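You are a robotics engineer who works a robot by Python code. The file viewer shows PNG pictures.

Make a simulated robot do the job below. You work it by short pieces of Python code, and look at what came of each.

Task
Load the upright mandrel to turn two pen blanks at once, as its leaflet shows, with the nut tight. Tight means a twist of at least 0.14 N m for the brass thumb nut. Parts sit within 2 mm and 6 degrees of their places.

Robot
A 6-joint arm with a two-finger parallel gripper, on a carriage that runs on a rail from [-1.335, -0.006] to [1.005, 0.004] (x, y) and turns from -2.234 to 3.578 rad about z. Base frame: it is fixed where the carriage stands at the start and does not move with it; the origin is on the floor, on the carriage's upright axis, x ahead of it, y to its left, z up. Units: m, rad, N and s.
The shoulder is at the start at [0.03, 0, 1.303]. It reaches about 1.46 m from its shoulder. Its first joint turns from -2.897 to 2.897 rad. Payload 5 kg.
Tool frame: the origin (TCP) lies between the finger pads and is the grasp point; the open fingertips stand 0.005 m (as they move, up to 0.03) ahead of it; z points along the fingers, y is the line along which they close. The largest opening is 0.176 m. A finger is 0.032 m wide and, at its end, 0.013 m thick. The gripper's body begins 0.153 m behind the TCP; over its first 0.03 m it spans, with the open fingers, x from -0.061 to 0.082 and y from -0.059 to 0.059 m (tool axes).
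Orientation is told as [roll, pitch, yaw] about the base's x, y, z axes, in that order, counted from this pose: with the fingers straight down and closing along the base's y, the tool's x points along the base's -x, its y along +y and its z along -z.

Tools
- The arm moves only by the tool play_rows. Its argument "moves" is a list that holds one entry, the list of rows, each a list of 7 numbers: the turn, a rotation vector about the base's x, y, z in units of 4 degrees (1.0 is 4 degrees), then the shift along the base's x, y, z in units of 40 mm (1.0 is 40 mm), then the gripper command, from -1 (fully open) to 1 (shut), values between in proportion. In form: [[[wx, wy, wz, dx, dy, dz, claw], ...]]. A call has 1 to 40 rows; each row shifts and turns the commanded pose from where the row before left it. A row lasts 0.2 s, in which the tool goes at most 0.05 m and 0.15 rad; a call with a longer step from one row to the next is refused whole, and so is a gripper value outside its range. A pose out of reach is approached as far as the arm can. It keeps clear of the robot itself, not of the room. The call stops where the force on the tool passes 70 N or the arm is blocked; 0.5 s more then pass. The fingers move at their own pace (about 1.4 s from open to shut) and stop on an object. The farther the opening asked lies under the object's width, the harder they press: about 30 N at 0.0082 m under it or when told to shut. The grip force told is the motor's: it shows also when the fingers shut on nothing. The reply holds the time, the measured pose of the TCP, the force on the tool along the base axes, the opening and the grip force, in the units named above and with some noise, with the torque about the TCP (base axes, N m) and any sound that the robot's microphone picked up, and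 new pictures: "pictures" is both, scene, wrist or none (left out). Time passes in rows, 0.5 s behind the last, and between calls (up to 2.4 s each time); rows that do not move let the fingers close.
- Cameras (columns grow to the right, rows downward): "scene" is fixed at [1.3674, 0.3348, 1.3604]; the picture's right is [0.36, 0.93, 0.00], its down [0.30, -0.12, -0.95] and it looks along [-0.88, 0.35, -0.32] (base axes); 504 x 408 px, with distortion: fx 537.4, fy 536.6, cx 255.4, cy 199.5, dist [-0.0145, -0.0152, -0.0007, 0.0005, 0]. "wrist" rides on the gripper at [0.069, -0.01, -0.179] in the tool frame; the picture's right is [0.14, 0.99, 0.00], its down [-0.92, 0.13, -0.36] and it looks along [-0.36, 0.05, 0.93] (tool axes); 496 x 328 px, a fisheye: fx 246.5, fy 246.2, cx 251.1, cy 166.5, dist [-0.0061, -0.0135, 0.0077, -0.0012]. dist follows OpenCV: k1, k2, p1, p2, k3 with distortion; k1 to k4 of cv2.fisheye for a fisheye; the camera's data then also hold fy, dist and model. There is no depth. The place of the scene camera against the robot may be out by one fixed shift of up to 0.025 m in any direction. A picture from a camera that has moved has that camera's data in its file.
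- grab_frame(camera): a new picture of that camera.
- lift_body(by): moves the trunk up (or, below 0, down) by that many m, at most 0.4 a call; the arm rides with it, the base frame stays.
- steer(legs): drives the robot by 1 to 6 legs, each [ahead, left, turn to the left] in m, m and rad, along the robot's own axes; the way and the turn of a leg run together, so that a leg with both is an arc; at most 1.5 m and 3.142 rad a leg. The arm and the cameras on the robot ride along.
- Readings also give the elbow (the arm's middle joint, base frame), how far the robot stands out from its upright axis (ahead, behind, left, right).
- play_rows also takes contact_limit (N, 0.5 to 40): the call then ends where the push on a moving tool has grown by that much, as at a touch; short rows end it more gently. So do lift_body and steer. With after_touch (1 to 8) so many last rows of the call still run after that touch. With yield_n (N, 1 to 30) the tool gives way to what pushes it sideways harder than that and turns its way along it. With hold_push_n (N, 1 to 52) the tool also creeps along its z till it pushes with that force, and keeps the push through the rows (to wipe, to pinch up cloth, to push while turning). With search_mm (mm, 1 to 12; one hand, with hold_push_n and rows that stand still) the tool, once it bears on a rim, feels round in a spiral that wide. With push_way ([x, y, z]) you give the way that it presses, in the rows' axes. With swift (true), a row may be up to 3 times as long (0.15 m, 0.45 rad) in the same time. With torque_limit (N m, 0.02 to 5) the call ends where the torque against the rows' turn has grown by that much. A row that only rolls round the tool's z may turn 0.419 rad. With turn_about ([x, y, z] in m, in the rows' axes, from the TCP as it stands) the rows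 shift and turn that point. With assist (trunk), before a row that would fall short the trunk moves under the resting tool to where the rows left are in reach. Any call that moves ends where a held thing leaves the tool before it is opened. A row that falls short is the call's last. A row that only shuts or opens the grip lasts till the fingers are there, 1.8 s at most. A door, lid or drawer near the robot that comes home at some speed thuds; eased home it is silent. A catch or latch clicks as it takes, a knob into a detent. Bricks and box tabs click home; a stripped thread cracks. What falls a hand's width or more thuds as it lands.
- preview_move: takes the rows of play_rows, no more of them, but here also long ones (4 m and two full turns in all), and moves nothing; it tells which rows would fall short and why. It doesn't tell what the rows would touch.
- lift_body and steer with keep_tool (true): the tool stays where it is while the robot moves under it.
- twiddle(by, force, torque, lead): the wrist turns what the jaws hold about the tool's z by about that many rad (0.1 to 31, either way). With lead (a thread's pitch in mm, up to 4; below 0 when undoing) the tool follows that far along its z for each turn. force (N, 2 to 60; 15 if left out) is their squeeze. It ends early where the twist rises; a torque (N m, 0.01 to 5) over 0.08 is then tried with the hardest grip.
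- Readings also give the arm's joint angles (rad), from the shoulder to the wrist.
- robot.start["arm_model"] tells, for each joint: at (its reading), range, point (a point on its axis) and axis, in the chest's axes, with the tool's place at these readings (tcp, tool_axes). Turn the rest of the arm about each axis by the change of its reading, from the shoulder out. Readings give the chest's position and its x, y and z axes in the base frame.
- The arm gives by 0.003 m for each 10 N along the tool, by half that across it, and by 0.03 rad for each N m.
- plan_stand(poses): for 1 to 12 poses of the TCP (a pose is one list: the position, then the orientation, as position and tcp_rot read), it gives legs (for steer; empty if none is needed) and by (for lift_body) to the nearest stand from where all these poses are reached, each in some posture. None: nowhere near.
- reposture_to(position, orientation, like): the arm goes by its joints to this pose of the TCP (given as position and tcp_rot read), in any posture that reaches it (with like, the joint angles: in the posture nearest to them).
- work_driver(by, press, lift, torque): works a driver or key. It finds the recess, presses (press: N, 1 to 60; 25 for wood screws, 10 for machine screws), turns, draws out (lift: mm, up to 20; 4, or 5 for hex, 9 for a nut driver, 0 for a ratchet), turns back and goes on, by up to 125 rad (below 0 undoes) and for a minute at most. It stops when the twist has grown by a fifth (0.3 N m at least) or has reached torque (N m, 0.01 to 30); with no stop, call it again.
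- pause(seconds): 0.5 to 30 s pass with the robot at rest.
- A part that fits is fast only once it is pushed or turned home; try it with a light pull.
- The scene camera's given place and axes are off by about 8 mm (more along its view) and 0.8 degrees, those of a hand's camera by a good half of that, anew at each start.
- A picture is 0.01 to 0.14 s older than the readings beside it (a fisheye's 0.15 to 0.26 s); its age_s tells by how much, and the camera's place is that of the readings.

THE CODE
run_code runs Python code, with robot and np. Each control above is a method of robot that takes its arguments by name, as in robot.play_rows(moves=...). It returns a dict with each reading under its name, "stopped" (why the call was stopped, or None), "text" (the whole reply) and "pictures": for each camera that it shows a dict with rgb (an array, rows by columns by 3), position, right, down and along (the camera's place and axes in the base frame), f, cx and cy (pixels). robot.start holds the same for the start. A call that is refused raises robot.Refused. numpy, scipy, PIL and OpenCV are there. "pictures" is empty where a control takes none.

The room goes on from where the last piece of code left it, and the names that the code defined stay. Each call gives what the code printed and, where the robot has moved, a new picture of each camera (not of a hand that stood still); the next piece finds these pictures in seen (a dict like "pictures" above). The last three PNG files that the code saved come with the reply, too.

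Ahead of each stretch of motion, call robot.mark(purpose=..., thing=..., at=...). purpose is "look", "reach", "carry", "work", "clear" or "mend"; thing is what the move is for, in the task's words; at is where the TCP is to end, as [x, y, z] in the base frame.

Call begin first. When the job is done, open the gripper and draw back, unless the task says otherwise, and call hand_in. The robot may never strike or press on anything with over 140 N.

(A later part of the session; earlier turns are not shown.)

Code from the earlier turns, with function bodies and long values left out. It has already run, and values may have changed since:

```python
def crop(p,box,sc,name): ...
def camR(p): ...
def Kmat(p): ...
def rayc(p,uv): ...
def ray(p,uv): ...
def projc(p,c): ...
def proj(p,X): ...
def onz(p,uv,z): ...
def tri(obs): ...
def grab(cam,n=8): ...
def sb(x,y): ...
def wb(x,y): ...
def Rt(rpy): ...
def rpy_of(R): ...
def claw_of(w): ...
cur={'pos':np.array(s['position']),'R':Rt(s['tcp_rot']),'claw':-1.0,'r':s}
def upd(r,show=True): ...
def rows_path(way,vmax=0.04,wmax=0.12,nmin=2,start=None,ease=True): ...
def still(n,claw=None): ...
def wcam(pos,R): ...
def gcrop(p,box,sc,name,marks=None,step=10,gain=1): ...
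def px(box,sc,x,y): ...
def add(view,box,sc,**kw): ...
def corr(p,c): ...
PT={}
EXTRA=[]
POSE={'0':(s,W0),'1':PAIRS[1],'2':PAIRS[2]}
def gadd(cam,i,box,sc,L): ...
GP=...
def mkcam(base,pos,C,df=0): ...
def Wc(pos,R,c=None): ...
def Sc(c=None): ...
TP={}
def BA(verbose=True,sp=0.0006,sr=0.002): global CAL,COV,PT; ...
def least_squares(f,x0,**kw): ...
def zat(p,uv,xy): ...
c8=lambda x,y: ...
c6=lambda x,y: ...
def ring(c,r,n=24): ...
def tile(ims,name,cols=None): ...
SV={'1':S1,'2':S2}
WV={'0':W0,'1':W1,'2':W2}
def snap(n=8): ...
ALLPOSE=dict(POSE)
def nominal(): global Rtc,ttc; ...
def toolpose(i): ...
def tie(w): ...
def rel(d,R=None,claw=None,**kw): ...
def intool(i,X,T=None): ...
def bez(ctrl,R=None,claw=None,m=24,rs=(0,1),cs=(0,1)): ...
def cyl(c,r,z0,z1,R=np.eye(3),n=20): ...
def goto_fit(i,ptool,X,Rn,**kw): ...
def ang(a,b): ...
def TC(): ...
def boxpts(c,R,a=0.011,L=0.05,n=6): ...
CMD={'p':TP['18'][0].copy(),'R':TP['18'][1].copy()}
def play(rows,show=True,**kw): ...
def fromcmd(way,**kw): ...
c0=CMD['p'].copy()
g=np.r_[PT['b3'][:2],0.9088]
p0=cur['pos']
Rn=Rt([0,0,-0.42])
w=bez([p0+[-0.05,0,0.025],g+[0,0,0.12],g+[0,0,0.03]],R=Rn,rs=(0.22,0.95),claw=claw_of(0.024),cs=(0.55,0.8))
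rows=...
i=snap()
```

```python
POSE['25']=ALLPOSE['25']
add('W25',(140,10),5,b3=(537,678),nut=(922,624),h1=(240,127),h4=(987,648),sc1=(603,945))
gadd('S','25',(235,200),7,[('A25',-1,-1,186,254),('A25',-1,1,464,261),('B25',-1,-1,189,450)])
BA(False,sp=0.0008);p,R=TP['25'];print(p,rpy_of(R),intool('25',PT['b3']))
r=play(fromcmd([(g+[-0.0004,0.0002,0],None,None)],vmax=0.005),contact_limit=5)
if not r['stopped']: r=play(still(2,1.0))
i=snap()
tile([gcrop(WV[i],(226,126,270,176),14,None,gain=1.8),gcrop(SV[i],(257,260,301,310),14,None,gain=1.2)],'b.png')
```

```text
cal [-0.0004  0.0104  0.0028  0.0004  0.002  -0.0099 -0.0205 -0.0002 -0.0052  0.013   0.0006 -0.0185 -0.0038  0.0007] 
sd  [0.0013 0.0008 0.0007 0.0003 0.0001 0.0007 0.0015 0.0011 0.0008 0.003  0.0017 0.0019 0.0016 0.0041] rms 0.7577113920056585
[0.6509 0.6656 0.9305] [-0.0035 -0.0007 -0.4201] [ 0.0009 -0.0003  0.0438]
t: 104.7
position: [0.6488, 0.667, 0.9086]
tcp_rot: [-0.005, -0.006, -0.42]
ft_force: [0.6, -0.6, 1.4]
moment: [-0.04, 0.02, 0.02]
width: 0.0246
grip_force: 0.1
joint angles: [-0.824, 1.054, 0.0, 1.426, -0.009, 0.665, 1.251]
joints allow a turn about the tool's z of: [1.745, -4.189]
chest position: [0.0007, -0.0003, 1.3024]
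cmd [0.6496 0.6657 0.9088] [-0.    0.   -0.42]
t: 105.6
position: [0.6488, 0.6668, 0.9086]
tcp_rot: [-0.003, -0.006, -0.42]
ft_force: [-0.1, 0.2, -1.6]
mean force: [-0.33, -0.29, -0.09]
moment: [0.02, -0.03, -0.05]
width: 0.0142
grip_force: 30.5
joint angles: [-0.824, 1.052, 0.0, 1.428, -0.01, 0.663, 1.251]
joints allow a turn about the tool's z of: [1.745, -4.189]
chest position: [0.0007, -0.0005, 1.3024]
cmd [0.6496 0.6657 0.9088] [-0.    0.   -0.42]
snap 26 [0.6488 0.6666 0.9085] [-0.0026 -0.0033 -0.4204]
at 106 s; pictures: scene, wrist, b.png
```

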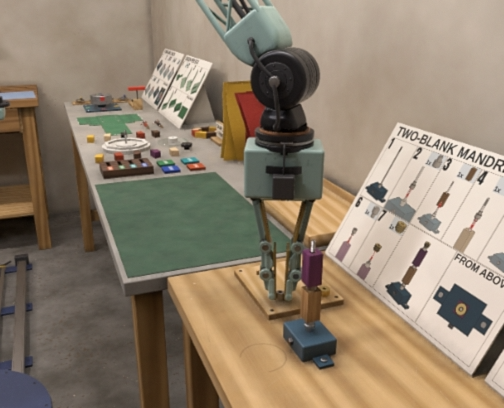

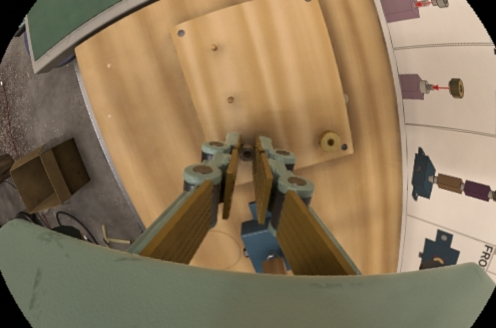

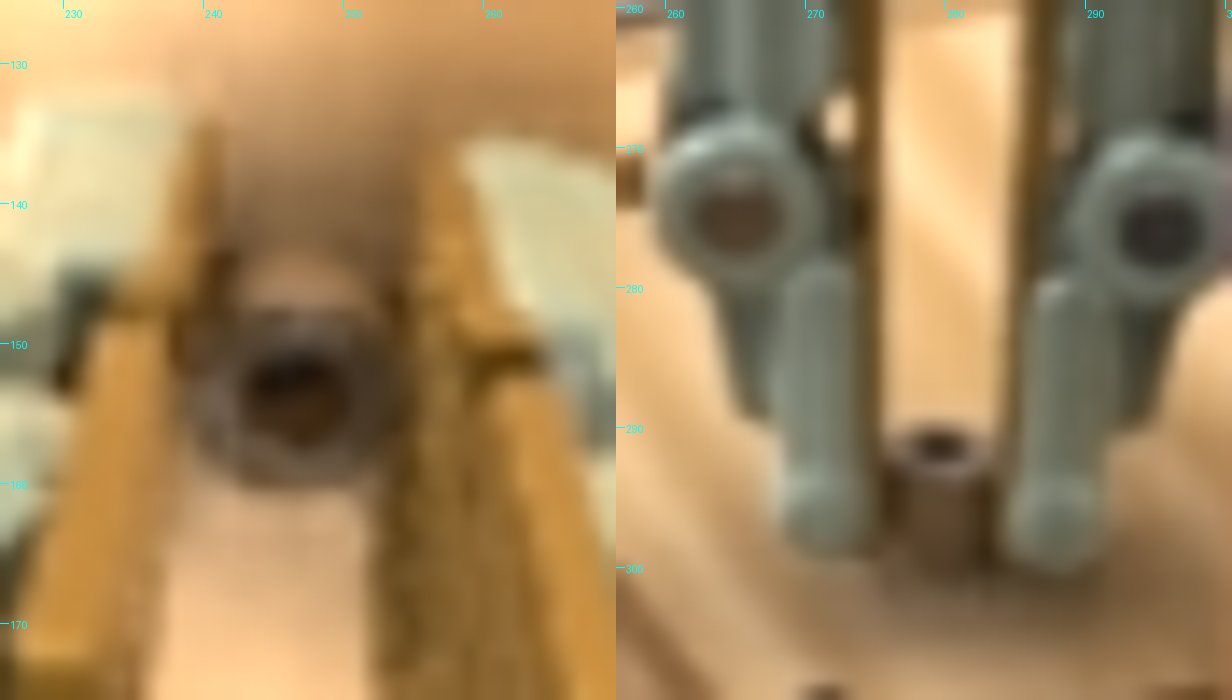

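```python
top=onz(TC(),px((226,126),14,297,397),0.0218);print(top)
bt=np.r_[top[0],0,top[2]+0.0157];Rn=Rt([0,-0.001,-0.43]);tip=PT['tip'].copy()
h=tip+[-0.0003,0,0.016]-Rn@bt
robot.mark(purpose="carry",thing="top bushing",at=[*map(float,h[:2]),1.045])
cur['pos'],cur['R']=CMD['p'].copy(),CMD['R'].copy();p0=cur['pos']
w=bez([p0+[0,0,0.10],p0+[0,0,0.20],(0.745,0.662,1.125),h],R=Rn)
print([tuple(x[0][[0,2]].round(3).tolist()) for x in w[8::3]])
r=play(rows_path(w,vmax=0.03)+rows_path([(h-[0,0,0.012],Rn,None)],start=(h,Rn,1.0),vmax=0.003,ease=False))
i=snap()
gcrop(WV[i],(200,20,310,170),7,'a.png',marks=proj(Wc(*toolpose(i)),list(PT.values())))
gcrop(SV[i],(270,145,360,265),9,'b.png',marks=proj(Sc(),list(PT.values())))
```

```text
[-0.0011  0.0001  0.0218]
[(0.665, 1.043), (0.681, 1.074), (0.703, 1.094), (0.728, 1.103), (0.751, 1.101), (0.769, 1.087)]
t: 109.4
position: [0.7688, 0.6618, 1.0754]
tcp_rot: [-0.004, -0.003, -0.427]
ft_force: [0.8, -0.1, -0.4]
moment: [0.03, -0.01, -0.01]
width: 0.0142
grip_force: 29.2
joint angles: [-0.733, 0.995, 0.0, 1.131, -0.007, 1.016, 1.164]
joints allow a turn about the tool's z of: [1.745, -4.189]
chest position: [0.0008, -0.0003, 1.3023]
cmd [0.7689 0.6615 1.0749] [-0.    -0.001 -0.43 ]
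snap 27 [0.7695 0.6621 1.0737] [-0.0043 -0.0032 -0.4269]
at 109 s; pictures: scene, wrist, a.png, b.png
```

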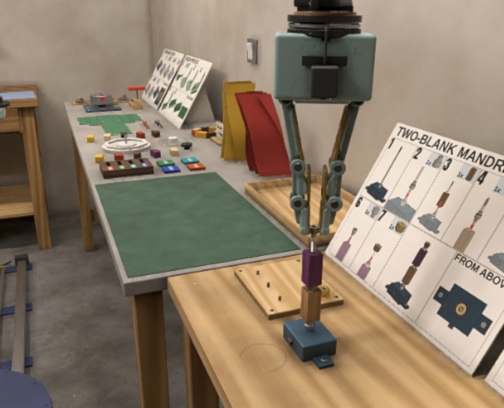

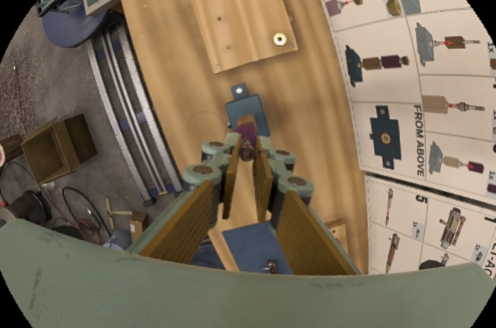

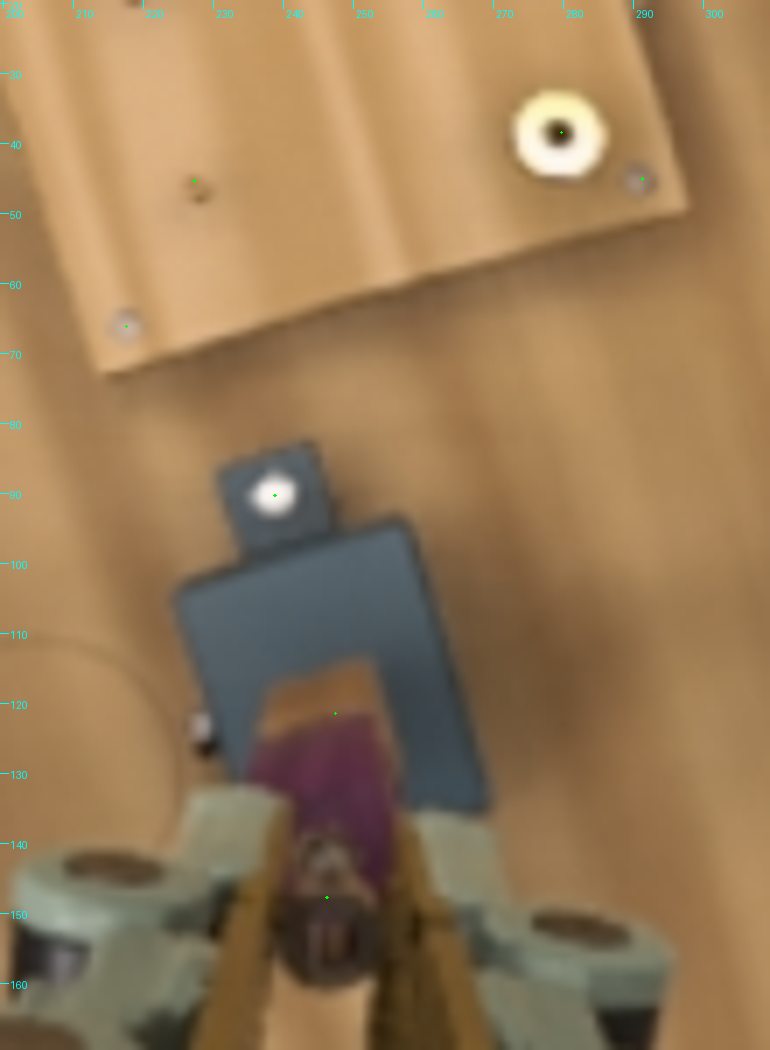

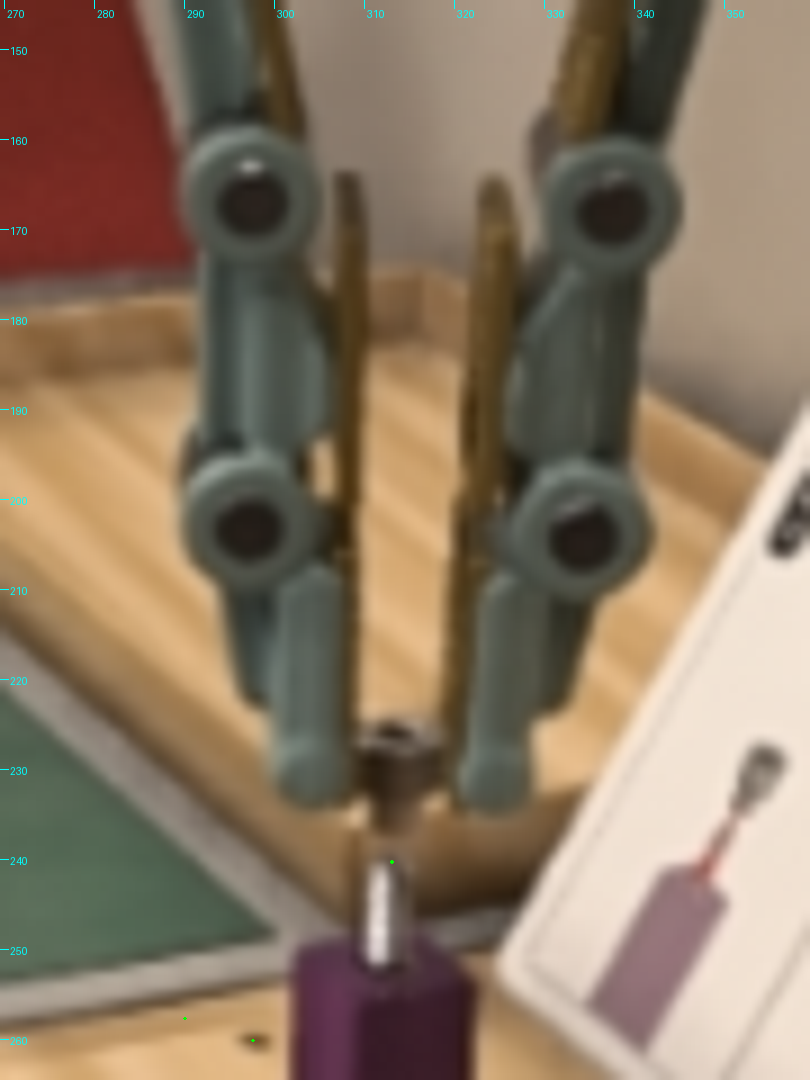

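```python
POSE['27']=ALLPOSE['27']
add('W27',(200,20),7,nut=(559,134),h2=(125,327),h4=(638,181),sc1=(274,494))
gadd('S','27',(270,145),9,[('A14',-1,-1,251,202),('A14',-1,1,612,212),('B14',-1,-1,248,528),('B14',-1,1,582,538)])
BA(False,sp=0.0008);p,R=TP['27'];d=PT['tip']-(p+R@bt);print(p,rpy_of(R),intool('27',PT['tip']),d)
c0=CMD['p'].copy();d[2]=0
if np.linalg.norm(d)<0.002:
    r=play(fromcmd([(c0+0.8*d+[0,0,-0.002],None,None),(c0+0.8*d+[0,0,-0.0315],None,None)],vmax=0.002)+still(2),contact_limit=7)
    i=snap()
    tile([gcrop(WV[i],(226,126,270,176),14,None,gain=1.8),gcrop(SV[i],(290,215,334,265),14,None,gain=1.2,marks=proj(Sc(),[np.r_[PT['collar'][:2],z] for z in (1.0155,1.0235)]))],'b.png')
```

```text
cal [-0.0003  0.0105  0.0028  0.0004  0.0019 -0.0099 -0.02   -0.0006 -0.0052  0.0131  0.0009 -0.0189 -0.0037  0.0006] 
sd  [0.0013 0.0008 0.0007 0.0003 0.0001 0.0007 0.0014 0.0011 0.0008 0.003  0.0016 0.0018 0.0016 0.0041] rms 0.7567482165015017
[0.7692 0.6619 1.0752] [-0.0019 -0.0033 -0.4283] [-0.001  -0.0002  0.042 ] [-0.0001 -0.0002 -0.0045]
t: 113.5
position: [0.7698, 0.6612, 1.0462]
tcp_rot: [-0.002, -0.005, -0.427]
ft_force: [-1.2, -0.8, 3.9]
mean force: [-0.09, -0.2, 3.97]
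moment: [0.03, -0.03, 0.01]
width: 0.0142
grip_force: 29.6
joint angles: [-0.731, 1.021, 0.0, 1.143, -0.007, 0.977, 1.164]
joints allow a turn about the tool's z of: [1.745, -4.189]
chest position: [0.0005, -0.0005, 1.3024]
cmd [0.7688 0.6614 1.0434] [-0.    -0.001 -0.43 ]
snap 28 [0.769  0.6611 1.0457] [-0.0018 -0.0029 -0.4264]
at 114 s; pictures: scene, wrist, b.png
```

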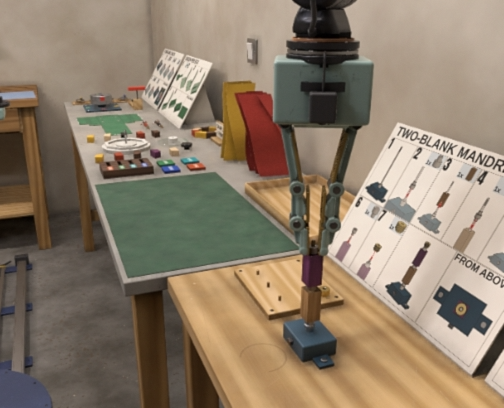

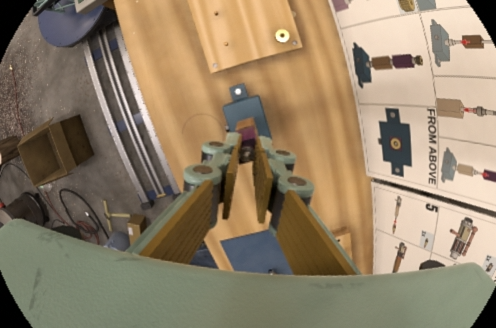

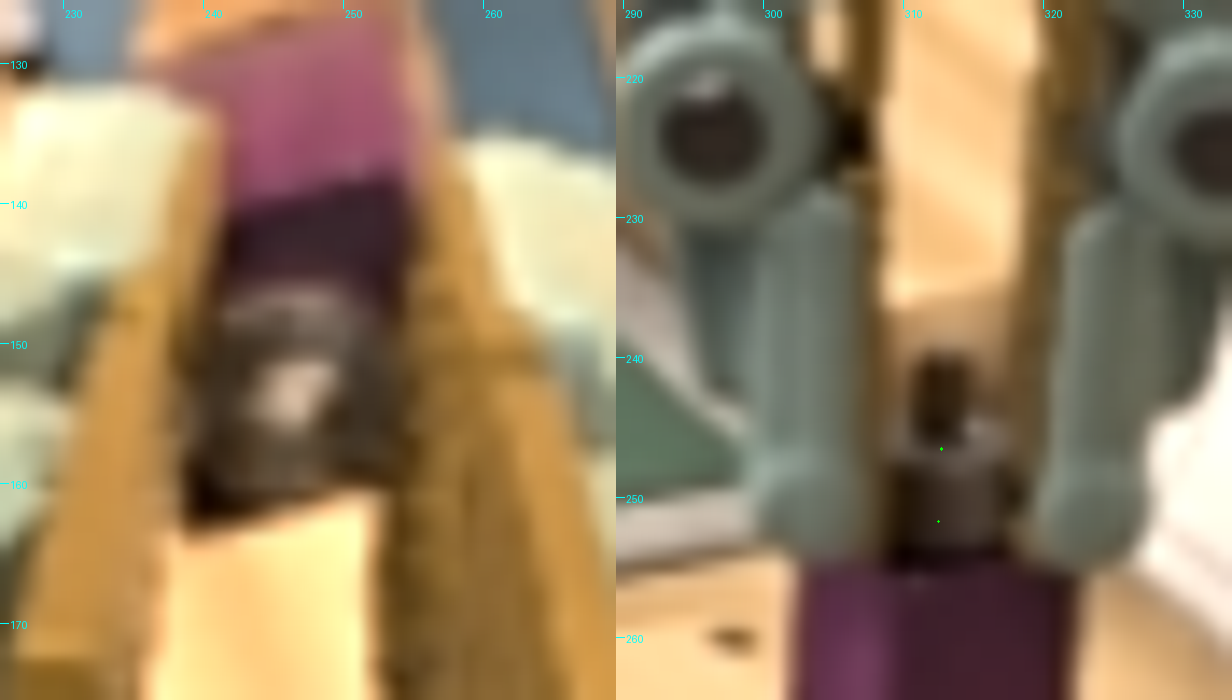

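```python
robot.mark(purpose="clear",thing="top bushing",at=[0.75,0.67,1.07])
r=play([[0,0,0,0,0,0.0025/0.04,1.0]]+still(1,claw_of(0.033)),show=False)
g=np.r_[PT['nut'][:2],0.9045]
robot.mark(purpose="reach",thing="brass thumb nut",at=g.tolist())
cur['pos'],cur['R']=CMD['p'].copy(),CMD['R'].copy();p0=cur['pos']
Rn=Rt([0,0,1.0])
w=bez([p0+[-0.005,0.002,0.055],(0.68,0.72,1.12),g+[0,0,0.13],g+[0,0,0.03]],R=Rn,rs=(0.2,0.95))
rows=rows_path(w,vmax=0.03,wmax=0.135)+rows_path([(g+[0,0,0.02],Rn,None)],start=(w[-1][0],Rn,w[-1][2]),vmax=0.004,ease=False)
print(len(rows),robot.preview_move(moves=[rows])['text'],PT['nut'])
r=play(rows)
i=snap()
gcrop(WV[i],(110,0,400,200),4,'a.png',marks=proj(Wc(*toolpose(i)),list(PT.values())))
gcrop(SV[i],(265,200,375,340),7,'b.png',marks=proj(Sc(),list(PT.values())))
```

```text
18 every row is in reach [0.661  0.7439 0.8847]
t: 118.4
position: [0.6619, 0.7443, 0.9255]
tcp_rot: [-0.002, -0.006, 1.006]
ft_force: [-0.2, 0.1, -0.1]
moment: [0.01, -0.02, -0.02]
width: 0.0333
grip_force: 0.1
joint angles: [-0.867, 1.112, 0.0, 1.22, -0.002, 0.803, -0.134]
joints allow a turn about the tool's z of: [3.142, -2.793]
chest position: [0.0007, -0.0005, 1.3024]
cmd [0.661  0.7439 0.9245] [ 0. -0.  1.]
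snap 29 [0.6615 0.7429 0.9256] [-0.0036 -0.0052  1.0048]
at 118 s; pictures: scene, wrist, a.png, b.png
```

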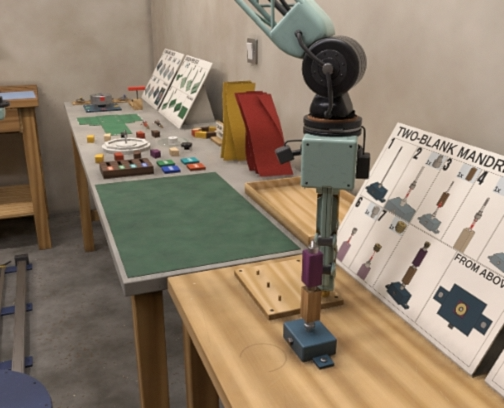

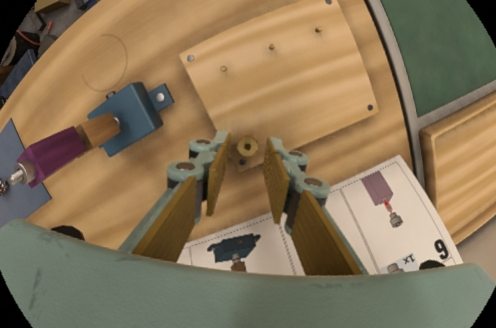

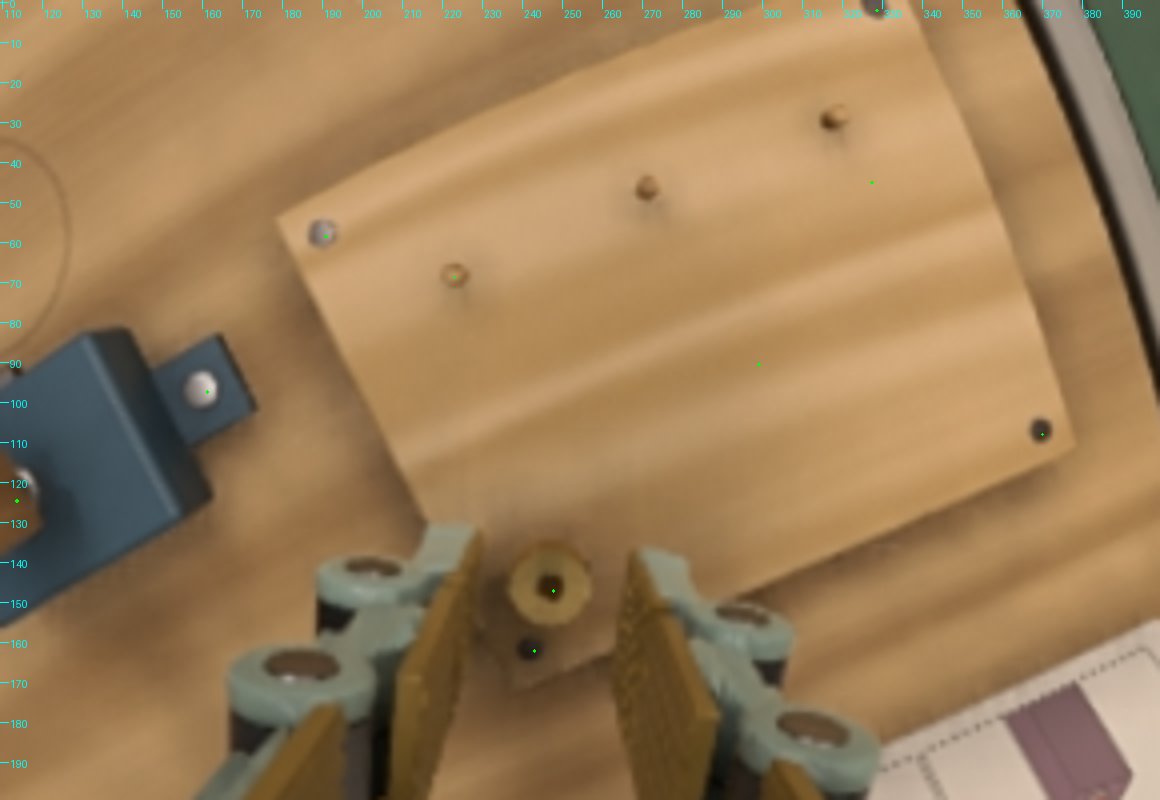

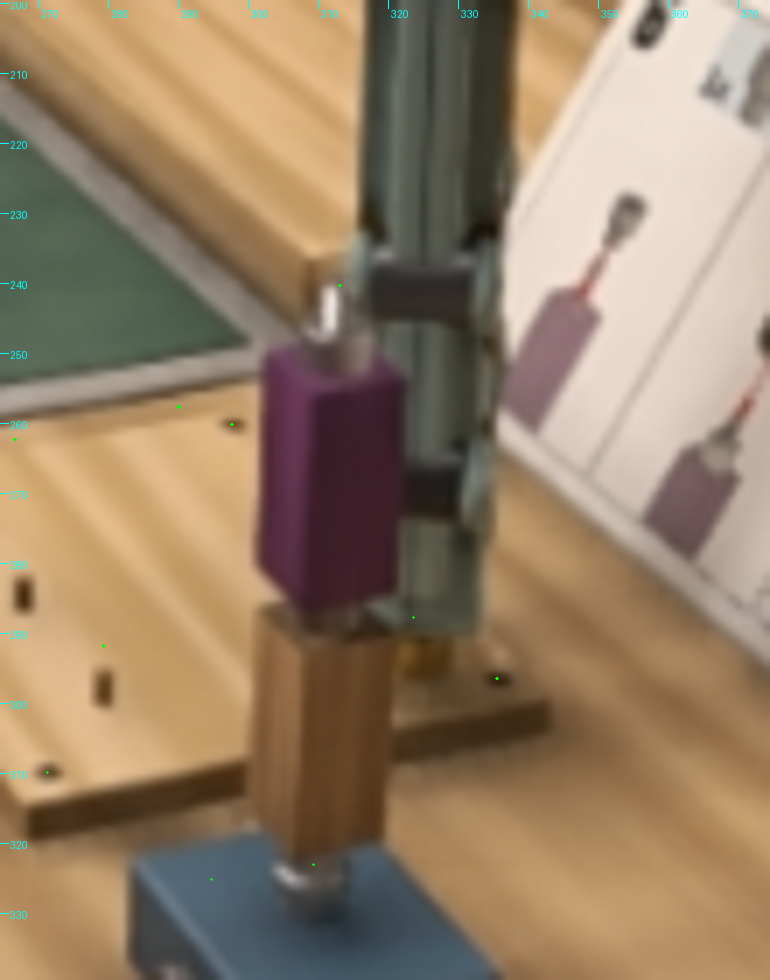

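```python
POSE['29']=ALLPOSE['29']
add('W29',(110,0),4,nut=(551,587),h2=(322,233),h4=(529,649),h3=(1041,430),sc1=(201,389))
BA(False,sp=0.0008);p,R=TP['29'];d=PT['nut']-(p+R@[0,0,0.02]);print(p,rpy_of(R),intool('29',PT['nut']),d,PT['nut'],PT['h4'],PT['tip'])
d[2]=0
if np.linalg.norm(d)<0.003:
    r=play(fromcmd([(g+0.8*d,None,None)],vmax=0.005),contact_limit=5)
    j=snap(5);tile([gcrop(WV[j],(226,126,270,176),14,None,gain=1.5,marks=proj(TC(),np.r_[ring((0,0,0.02),0.0095),[(0,0,0.02)]]))],'a.png')
```

```text
cal [-0.0007  0.0105  0.0028  0.0003  0.002  -0.0099 -0.0202 -0.0007 -0.0052  0.0129  0.0011 -0.0189 -0.0036  0.0006] 
sd  [0.0012 0.0008 0.0007 0.0003 0.0001 0.0007 0.0014 0.0011 0.0008 0.003  0.0016 0.0018 0.0016 0.0041] rms 0.7603082800390086
[0.6612 0.744  0.925 ] [-0.0021 -0.0058  1.0043] [0.0005 0.0001 0.0402] [-0.0002 -0.0003 -0.0202] [0.6611 0.7438 0.8848] [0.6746 0.7605 0.8716] [0.7702 0.661  1.0333]
t: 120.1
position: [0.6617, 0.7454, 0.9037]
tcp_rot: [-0.002, -0.006, 1.006]
ft_force: [0.1, 0.7, -0.6]
moment: [-0.05, 0.01, 0.02]
width: 0.0333
grip_force: 0.1
joint angles: [-0.867, 1.136, 0.0, 1.215, -0.002, 0.785, -0.134]
joints allow a turn about the tool's z of: [3.142, -2.793]
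chest position: [0.0007, -0.0003, 1.3024]
cmd [0.6608 0.7437 0.9045] [ 0. -0.  1.]
snap 30 [0.6608 0.7421 0.9048] [-0.005  -0.0062  1.0025]
at 120 s; pictures: scene, wrist, a.png
```

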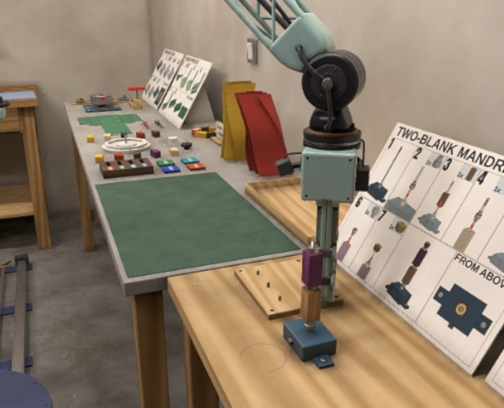

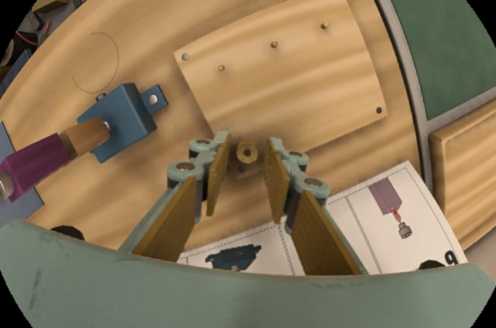

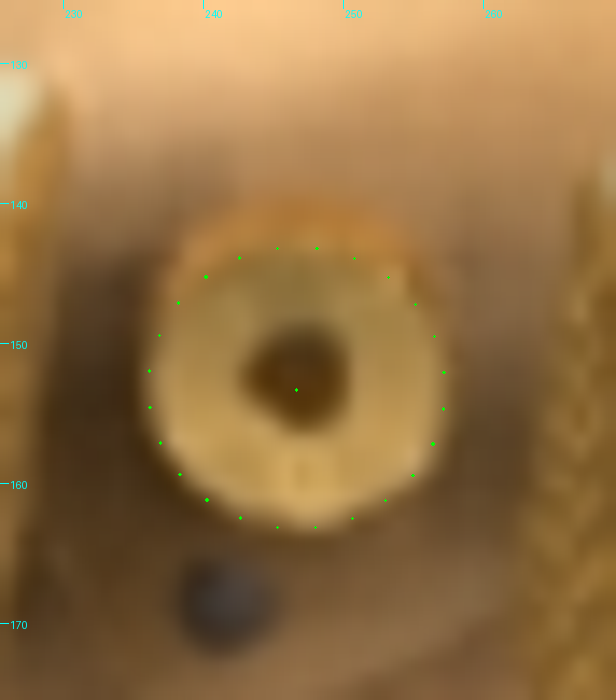

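```python
r=play(still(2,1.0))
if 0.016<r['width']<0.023:
    bt=np.array([0.0002,0,0.0338]);Rn=Rt([0,0,2.68]);tip=PT['tip'].copy()
    h=tip+[-0.0003,0,0.016]-Rn@bt
    robot.mark(purpose="carry",thing="brass thumb nut",at=[*map(float,h[:2]),1.066])
    cur['pos'],cur['R']=CMD['p'].copy(),CMD['R'].copy();p0=cur['pos']
    w=bez([p0+[0,0,0.10],p0+[0,0,0.20],(0.748,0.678,1.122),h],R=Rn,rs=(0.1,0.92))
    rows=rows_path(w,vmax=0.03,wmax=0.135)+rows_path([(h-[0,0,0.012],Rn,None)],start=(h,Rn,1.0),vmax=0.003,ease=False)
    print(len(rows),robot.preview_move(moves=[rows])['text'])
    r=play(rows)
    i=snap()
    gcrop(WV[i],(170,70,330,270),5,'a.png',marks=proj(Wc(*toolpose(i)),list(PT.values())))
    gcrop(SV[i],(270,145,360,265),9,'b.png',marks=proj(Sc(),list(PT.values())))
```

```text
t: 121.1
position: [0.6616, 0.7453, 0.9036]
tcp_rot: [-0.002, -0.009, 1.005]
ft_force: [-0.4, 1.4, -0.9]
mean force: [-0.01, 0.07, 0.21]
moment: [-0.02, 0.03, -0.02]
width: 0.0196
grip_force: 29.3
joint angles: [-0.867, 1.136, 0.0, 1.215, -0.002, 0.785, -0.134]
joints allow a turn about the tool's z of: [3.142, -2.793]
chest position: [0.0007, -0.0004, 1.3024]
cmd [0.6608 0.7437 0.9045] [ 0. -0.  1.]
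22 every row is in reach
t: 126.0
position: [0.7696, 0.6622, 1.0699]
tcp_rot: [-0.007, -0.004, 2.686]
ft_force: [-0.6, 0.5, 0.8]
moment: [0.03, 0.02, -0.02]
width: 0.0196
grip_force: 29.4
joint angles: [-0.728, 0.997, 0.0, 1.14, 0.007, 1.0, -1.96]
joints allow a turn about the tool's z of: [4.887, -1.047]
chest position: [0.0006, -0.0004, 1.3024]
cmd [0.7698 0.6611 1.0711] [0.   0.   2.68]
snap 31 [0.7723 0.6609 1.0722] [-0.007  -0.0033  2.6842]
at 126 s; pictures: scene, wrist, a.png, b.png
```

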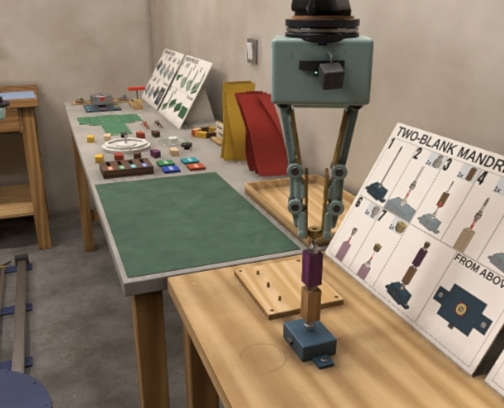

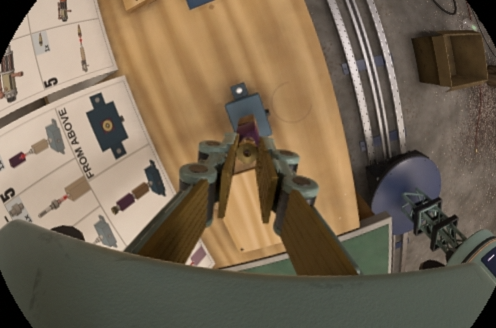

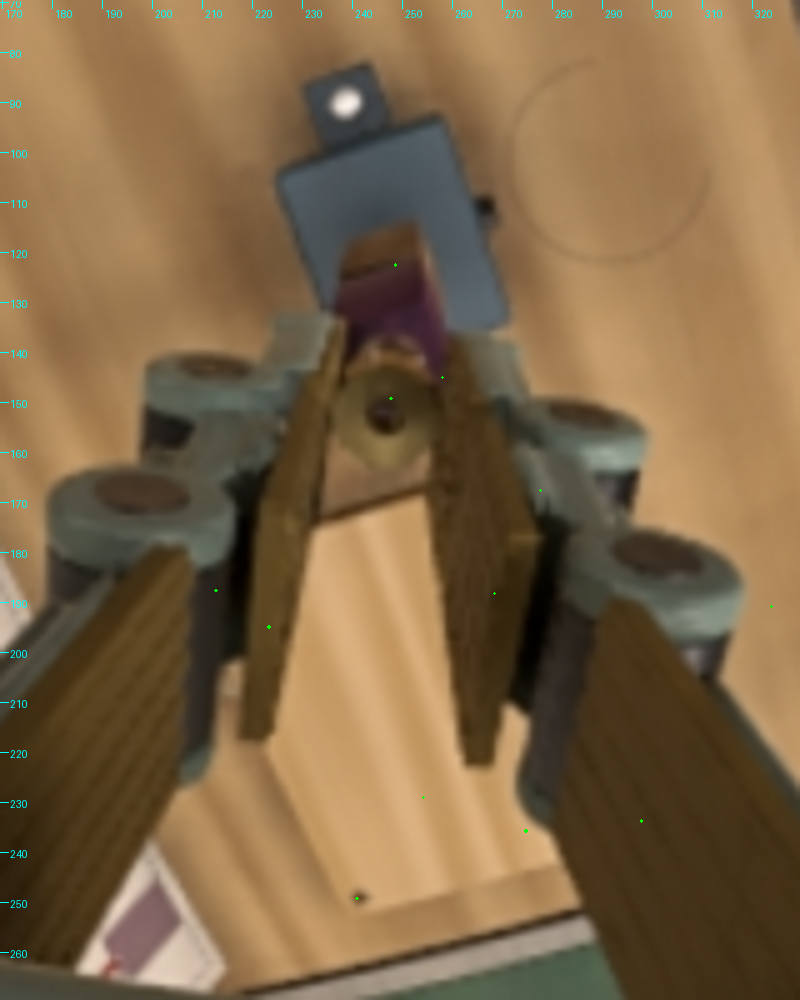

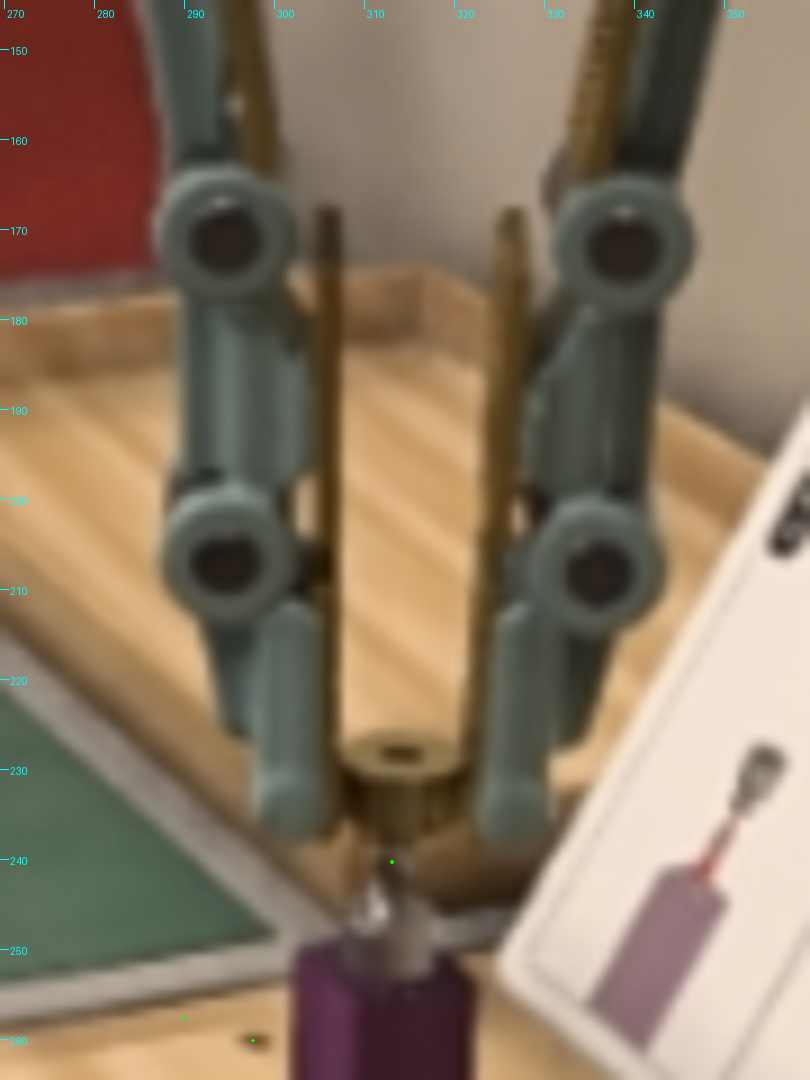

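```python
POSE['31']=ALLPOSE['31']
add('W31',(170,70),5,sc2=(346,103),h3=(361,897));add('S',(190,220),6,sc2=(802,839))
gadd('S','31',(270,145),9,[('A20',1,1,225,238),('A20',1,-1,624,247),('B20',1,1,226,563),('B20',1,-1,598,574)])
gadd('W','31',(170,70),5,[('A20',1,1,657,554),('B20',1,1,582,413),('A20',1,-1,142,493),('B20',1,-1,215,366)])
for k in 'AB': GP[k+'20']=GP[k+'22']-[0,0.001,0.0003]
EXTRA.append(tie('20'));EXTRA.append(lambda c,X,G,T:np.r_[((X['sc1']+X['sc2'])/2-X['collar'])[:2],X['sc1'][2]-X['sc2'][2]]/0.0003)
BA(False,sp=0.0008);p,R=TP['31'];top=onz(TC(),px((170,70),5,385,415),0.02);d=PT['tip']-(p+R@bt)
print(p,rpy_of(R),intool('31',PT['tip']),d,PT['tip'],PT['sc1'],PT['sc2'],top)
M=np.r_[cyl(p+R@top,0.0098,0,-0.0135),cyl(np.r_[PT['tip'][:2],1.0238],0.007,0,-0.008,n=12),[PT['tip'],p+R@top]]
tile([gcrop(WV['31'],(228,112,268,168),16,None,marks=proj(Wc(p,R),M),gain=1.6),gcrop(SV['31'],(295,210,335,266),16,None,marks=proj(Sc(),M),gain=1.3)],'a.png')
```

```text
cal [-0.0008  0.0105  0.0034  0.0002  0.002  -0.0099 -0.0197 -0.0006 -0.0055  0.0139  0.0006 -0.0191 -0.0033  0.0011] 
sd  [0.0011 0.0007 0.0007 0.0003 0.0001 0.0007 0.0013 0.0011 0.0008 0.0029 0.0016 0.0018 0.0016 0.004 ] rms 0.7626260889953169
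[0.7713 0.6612 1.0719] [-0.0068 -0.0038  2.6803] [-0.0004  0.0008  0.0386] [-0.0009 -0.0004 -0.0048] [0.7705 0.661  1.0333] [0.723  0.6605 0.8668] [0.8181 0.6612 0.8669] [ 0.0008 -0.0003  0.02  ]
at 126 s; pictures: a.png
```

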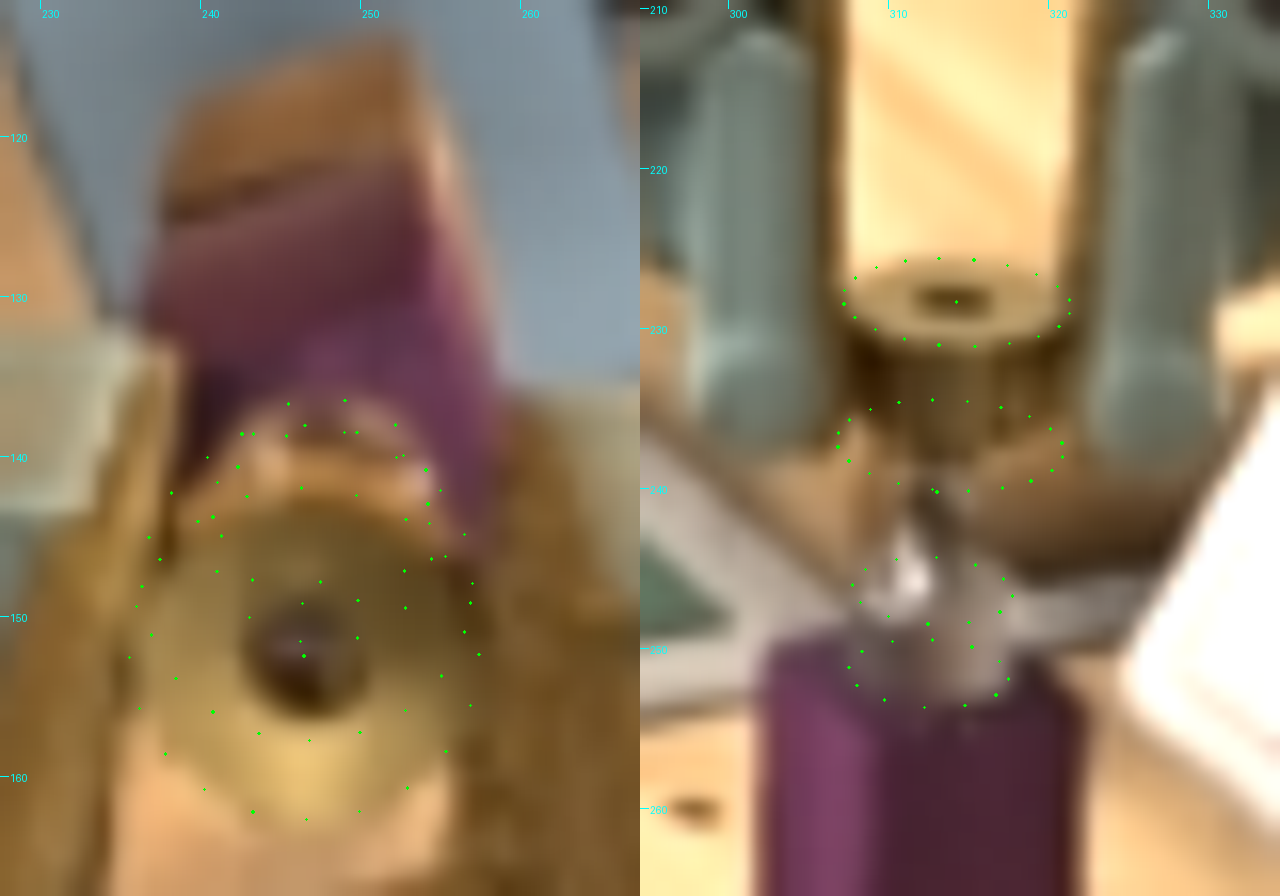

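```python
c0=CMD['p'].copy();d=np.array([-0.0006,-0.0003,0])
r=play(fromcmd([(c0+d+[0,0,-0.002],None,None),(c0+d+[0,0,-0.013],None,None)],vmax=0.0012,ease=False)+still(2),contact_limit=4)
i=snap()
tile([gcrop(WV[i],(228,112,268,168),16,None,gain=1.6),gcrop(SV[i],(295,210,335,266),16,None,gain=1.3,marks=proj(Sc(),[np.r_[PT['tip'][:2],z] for z in (1.024,1.034,1.044)]))],'a.png')
```

```text
t: 128.1
position: [0.7698, 0.661, 1.0627]
tcp_rot: [-0.005, -0.006, 2.685]
ft_force: [-0.6, 0.5, 1.0]
moment: [-0.01, 0.03, 0.01]
width: 0.0196
grip_force: 29.9
joint angles: [-0.728, 1.004, 0.0, 1.143, 0.009, 0.991, -1.962]
joints allow a turn about the tool's z of: [4.887, -1.047]
chest position: [0.0007, -0.0004, 1.3024]
stopped in row 8: the force on the tool changed by as much as was asked; the commanded pose now lies on the row's line, as far along as the tool got
cmd [0.7692 0.6608 1.0627] [0.   0.   2.68]
snap 32 [0.77   0.6607 1.0616] [-0.0064 -0.0041  2.6848]
at 128 s; pictures: scene, wrist, a.png
```

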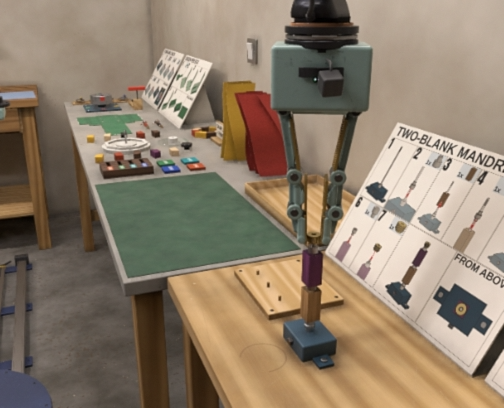

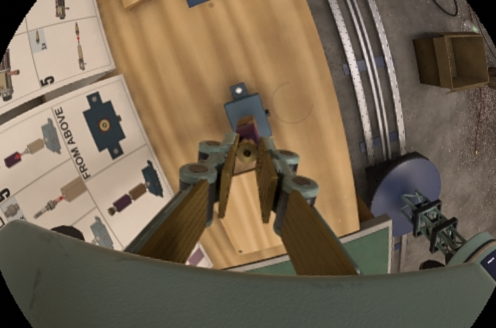

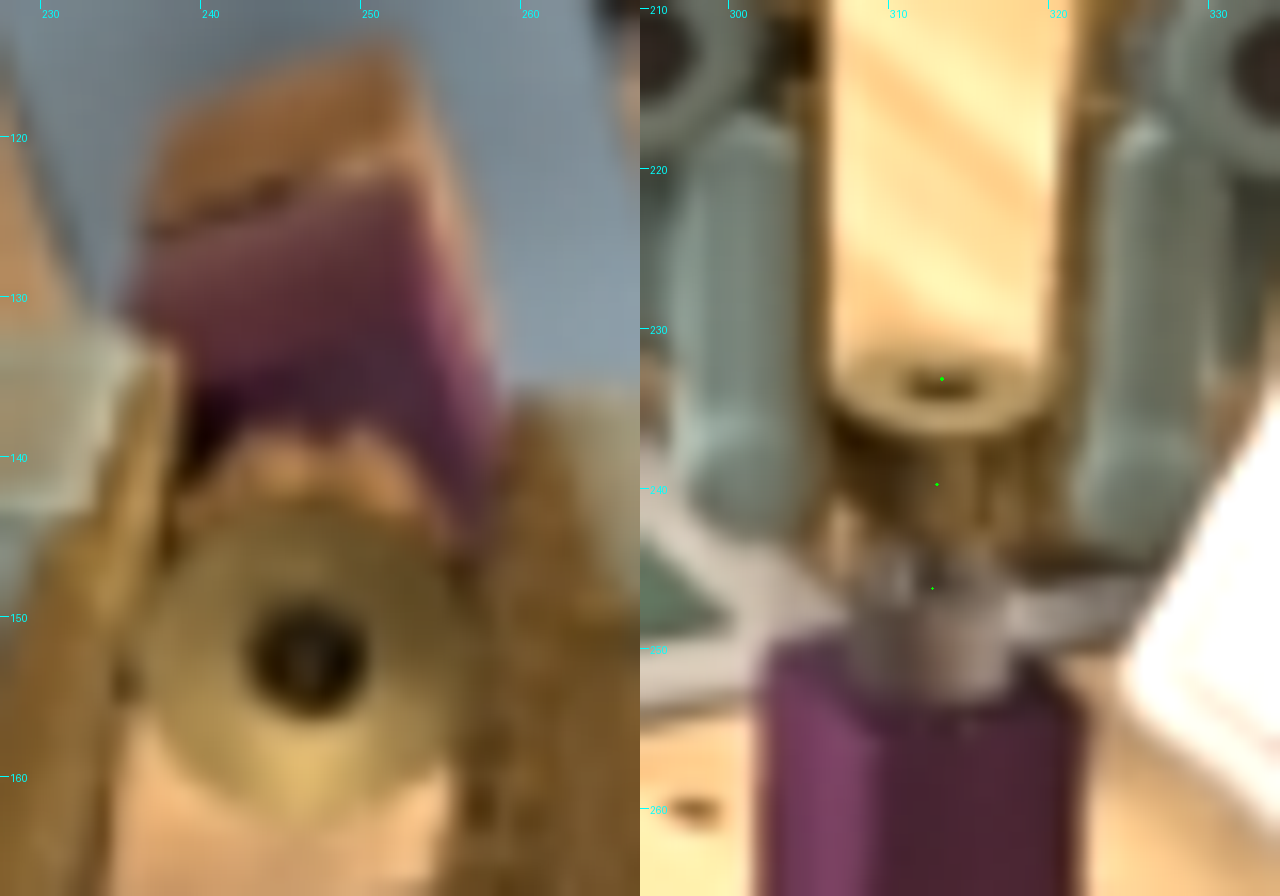

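```python
robot.mark(purpose="work",thing="brass thumb nut",at=[0.770,0.661,1.056])
zt=CMD['R'][:,2]
st=[0.12,0.22]+[0.29]*14+[0.2,0.1]
rows=still(2)+[[*map(float,zt*a/np.radians(4)),0,0,0,1.0] for a in st]+still(2)
print(sum(st))
r=play(rows,hold_push_n=4,torque_limit=0.13)
i=snap()
def shownut(i,name='a.png'):
    tile([gcrop(WV[i],(218,108,278,178),11,None,gain=1.6),gcrop(SV[i],(280,210,345,335),8,None,gain=1.3,marks=proj(Sc(),[np.r_[PT['tip'][:2],z] for z in (1.024,1.034,1.044)]))],name)
shownut(i)
```

```text
4.699999999999999
t: 133.7
position: [0.77, 0.6604, 1.0621]
tcp_rot: [-0.001, 0.0, -2.02]
ft_force: [-1.7, -0.8, 2.2]
mean force: [-1.9, -1.48, 4.27]
moment: [0.1, -0.06, 0.01]
width: 0.0196
grip_force: 29.0
joint angles: [-0.728, 1.007, 0.0, 1.138, 0.002, 0.998, 2.749]
joints allow a turn about the tool's z of: [0.175, -5.76]
chest position: [0.0004, -0.0008, 1.3024]
cmd [0.7692 0.6608 1.0621] [ 0.    0.   -2.02]
snap 33 [0.7715 0.6609 1.0619] [-0.0013  0.0001 -2.0209]
at 134 s; pictures: scene, wrist, a.png
```

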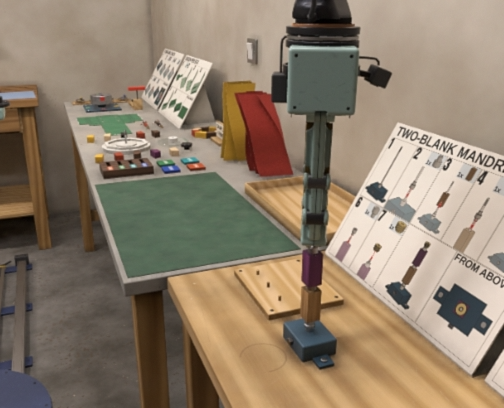

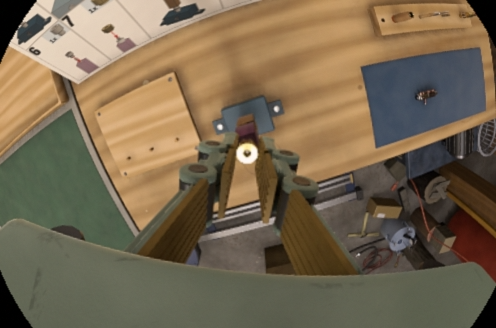

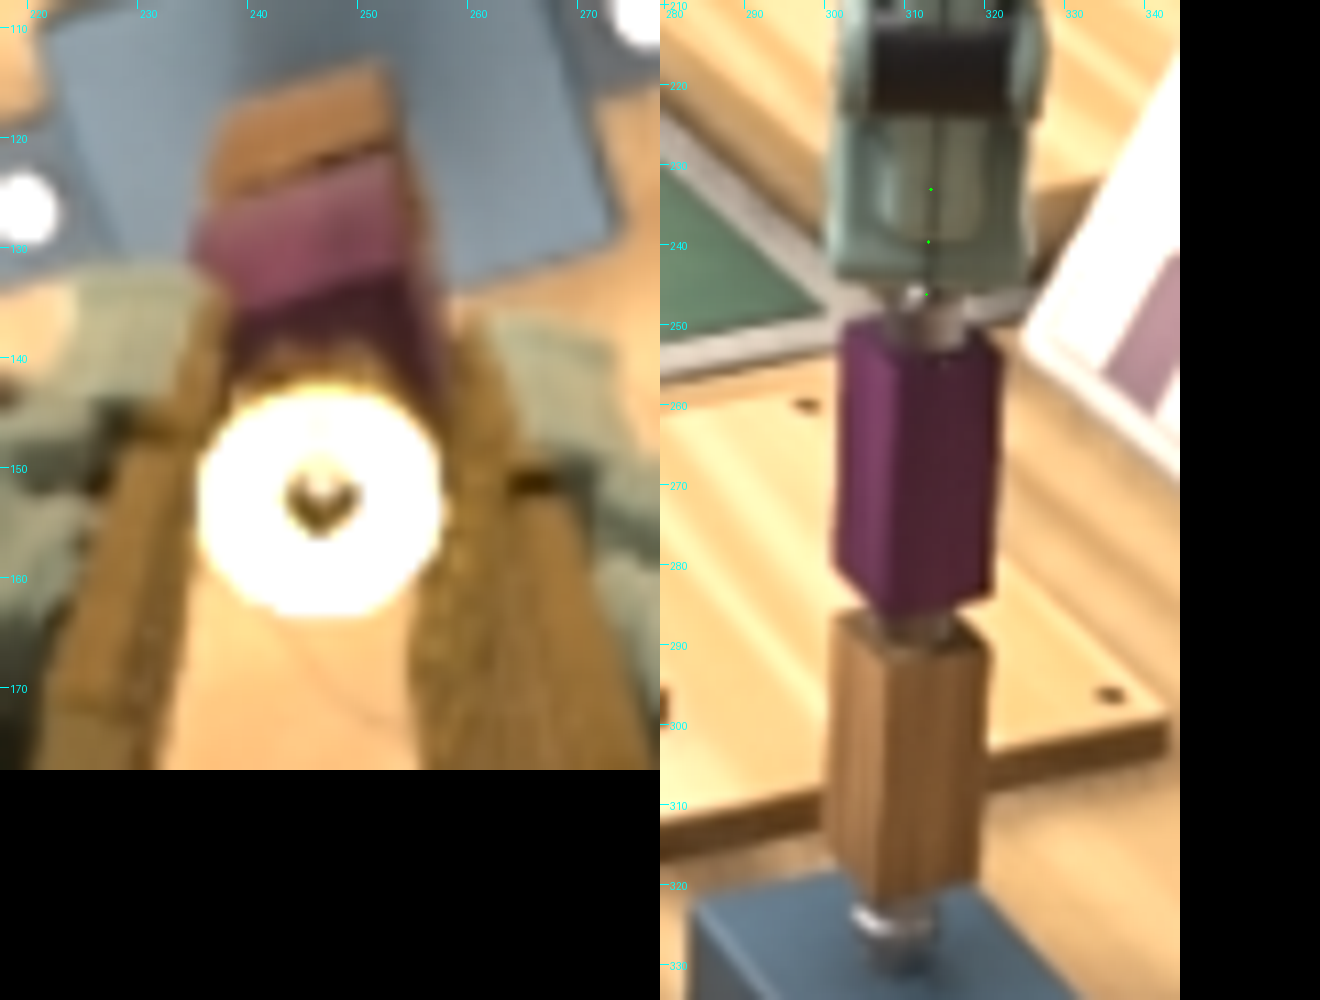

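```python
r=play(rel([-0.0001,-0.0001,0.003],vmax=0.001,ease=False)+still(4))
```

```text
t: 135.4
position: [0.7701, 0.6606, 1.0621]
tcp_rot: [-0.002, -0.005, -2.017]
ft_force: [-1.2, -2.2, -4.2]
mean force: [-1.04, -2.31, -4.62]
moment: [-0.06, 0.04, -0.01]
width: 0.0196
grip_force: 29.8
joint angles: [-0.73, 1.009, 0.0, 1.131, 0.0, 1.007, 2.747]
joints allow a turn about the tool's z of: [0.175, -5.76]
chest position: [0.0008, -0.0004, 1.3023]
cmd [0.7691 0.6607 1.0651] [ 0.    0.   -2.02]
at 135 s; pictures: scene, wrist
```

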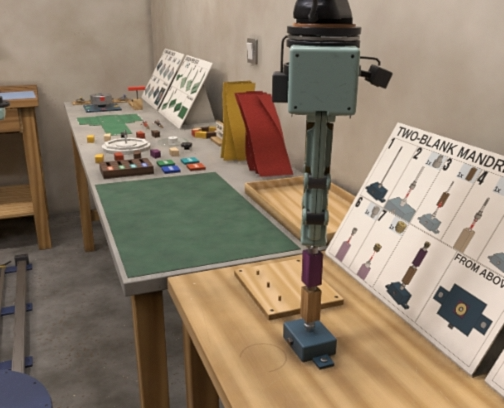

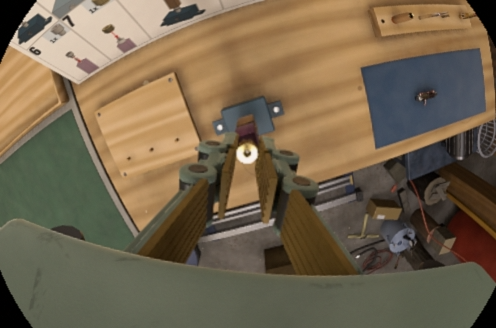

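```python
r=play(rel([0,-0.0001,-0.0017],vmax=0.001,ease=False),show=False)
r=upd(robot.twiddle(by=25,force=15,torque=0.22,lead=1.0))
cur['claw']=claw_of(r['width'])
i=snap();shownut(i)
```

```text
t: 199.8
position: [0.7693, 0.6608, 1.0556]
tcp_rot: [-0.014, 0.008, -1.843]
ft_force: [-0.1, 0.7, 0.5]
mean force: [0.02, -0.18, -0.03]
moment: [-0.02, -0.02, 0.01]
width: 0.0296
grip_force: 0.1
joint angles: [-0.724, 1.012, 0.0, 1.138, 0.019, 0.993, 2.555]
chest position: [0.0007, -0.0004, 1.3024]
fingers rolled: 24.958
strokes: 9
snap 34 [0.7711 0.6617 1.0565] [-0.0142  0.0102 -1.8413]
at 200 s; pictures: scene, wrist, a.png
```

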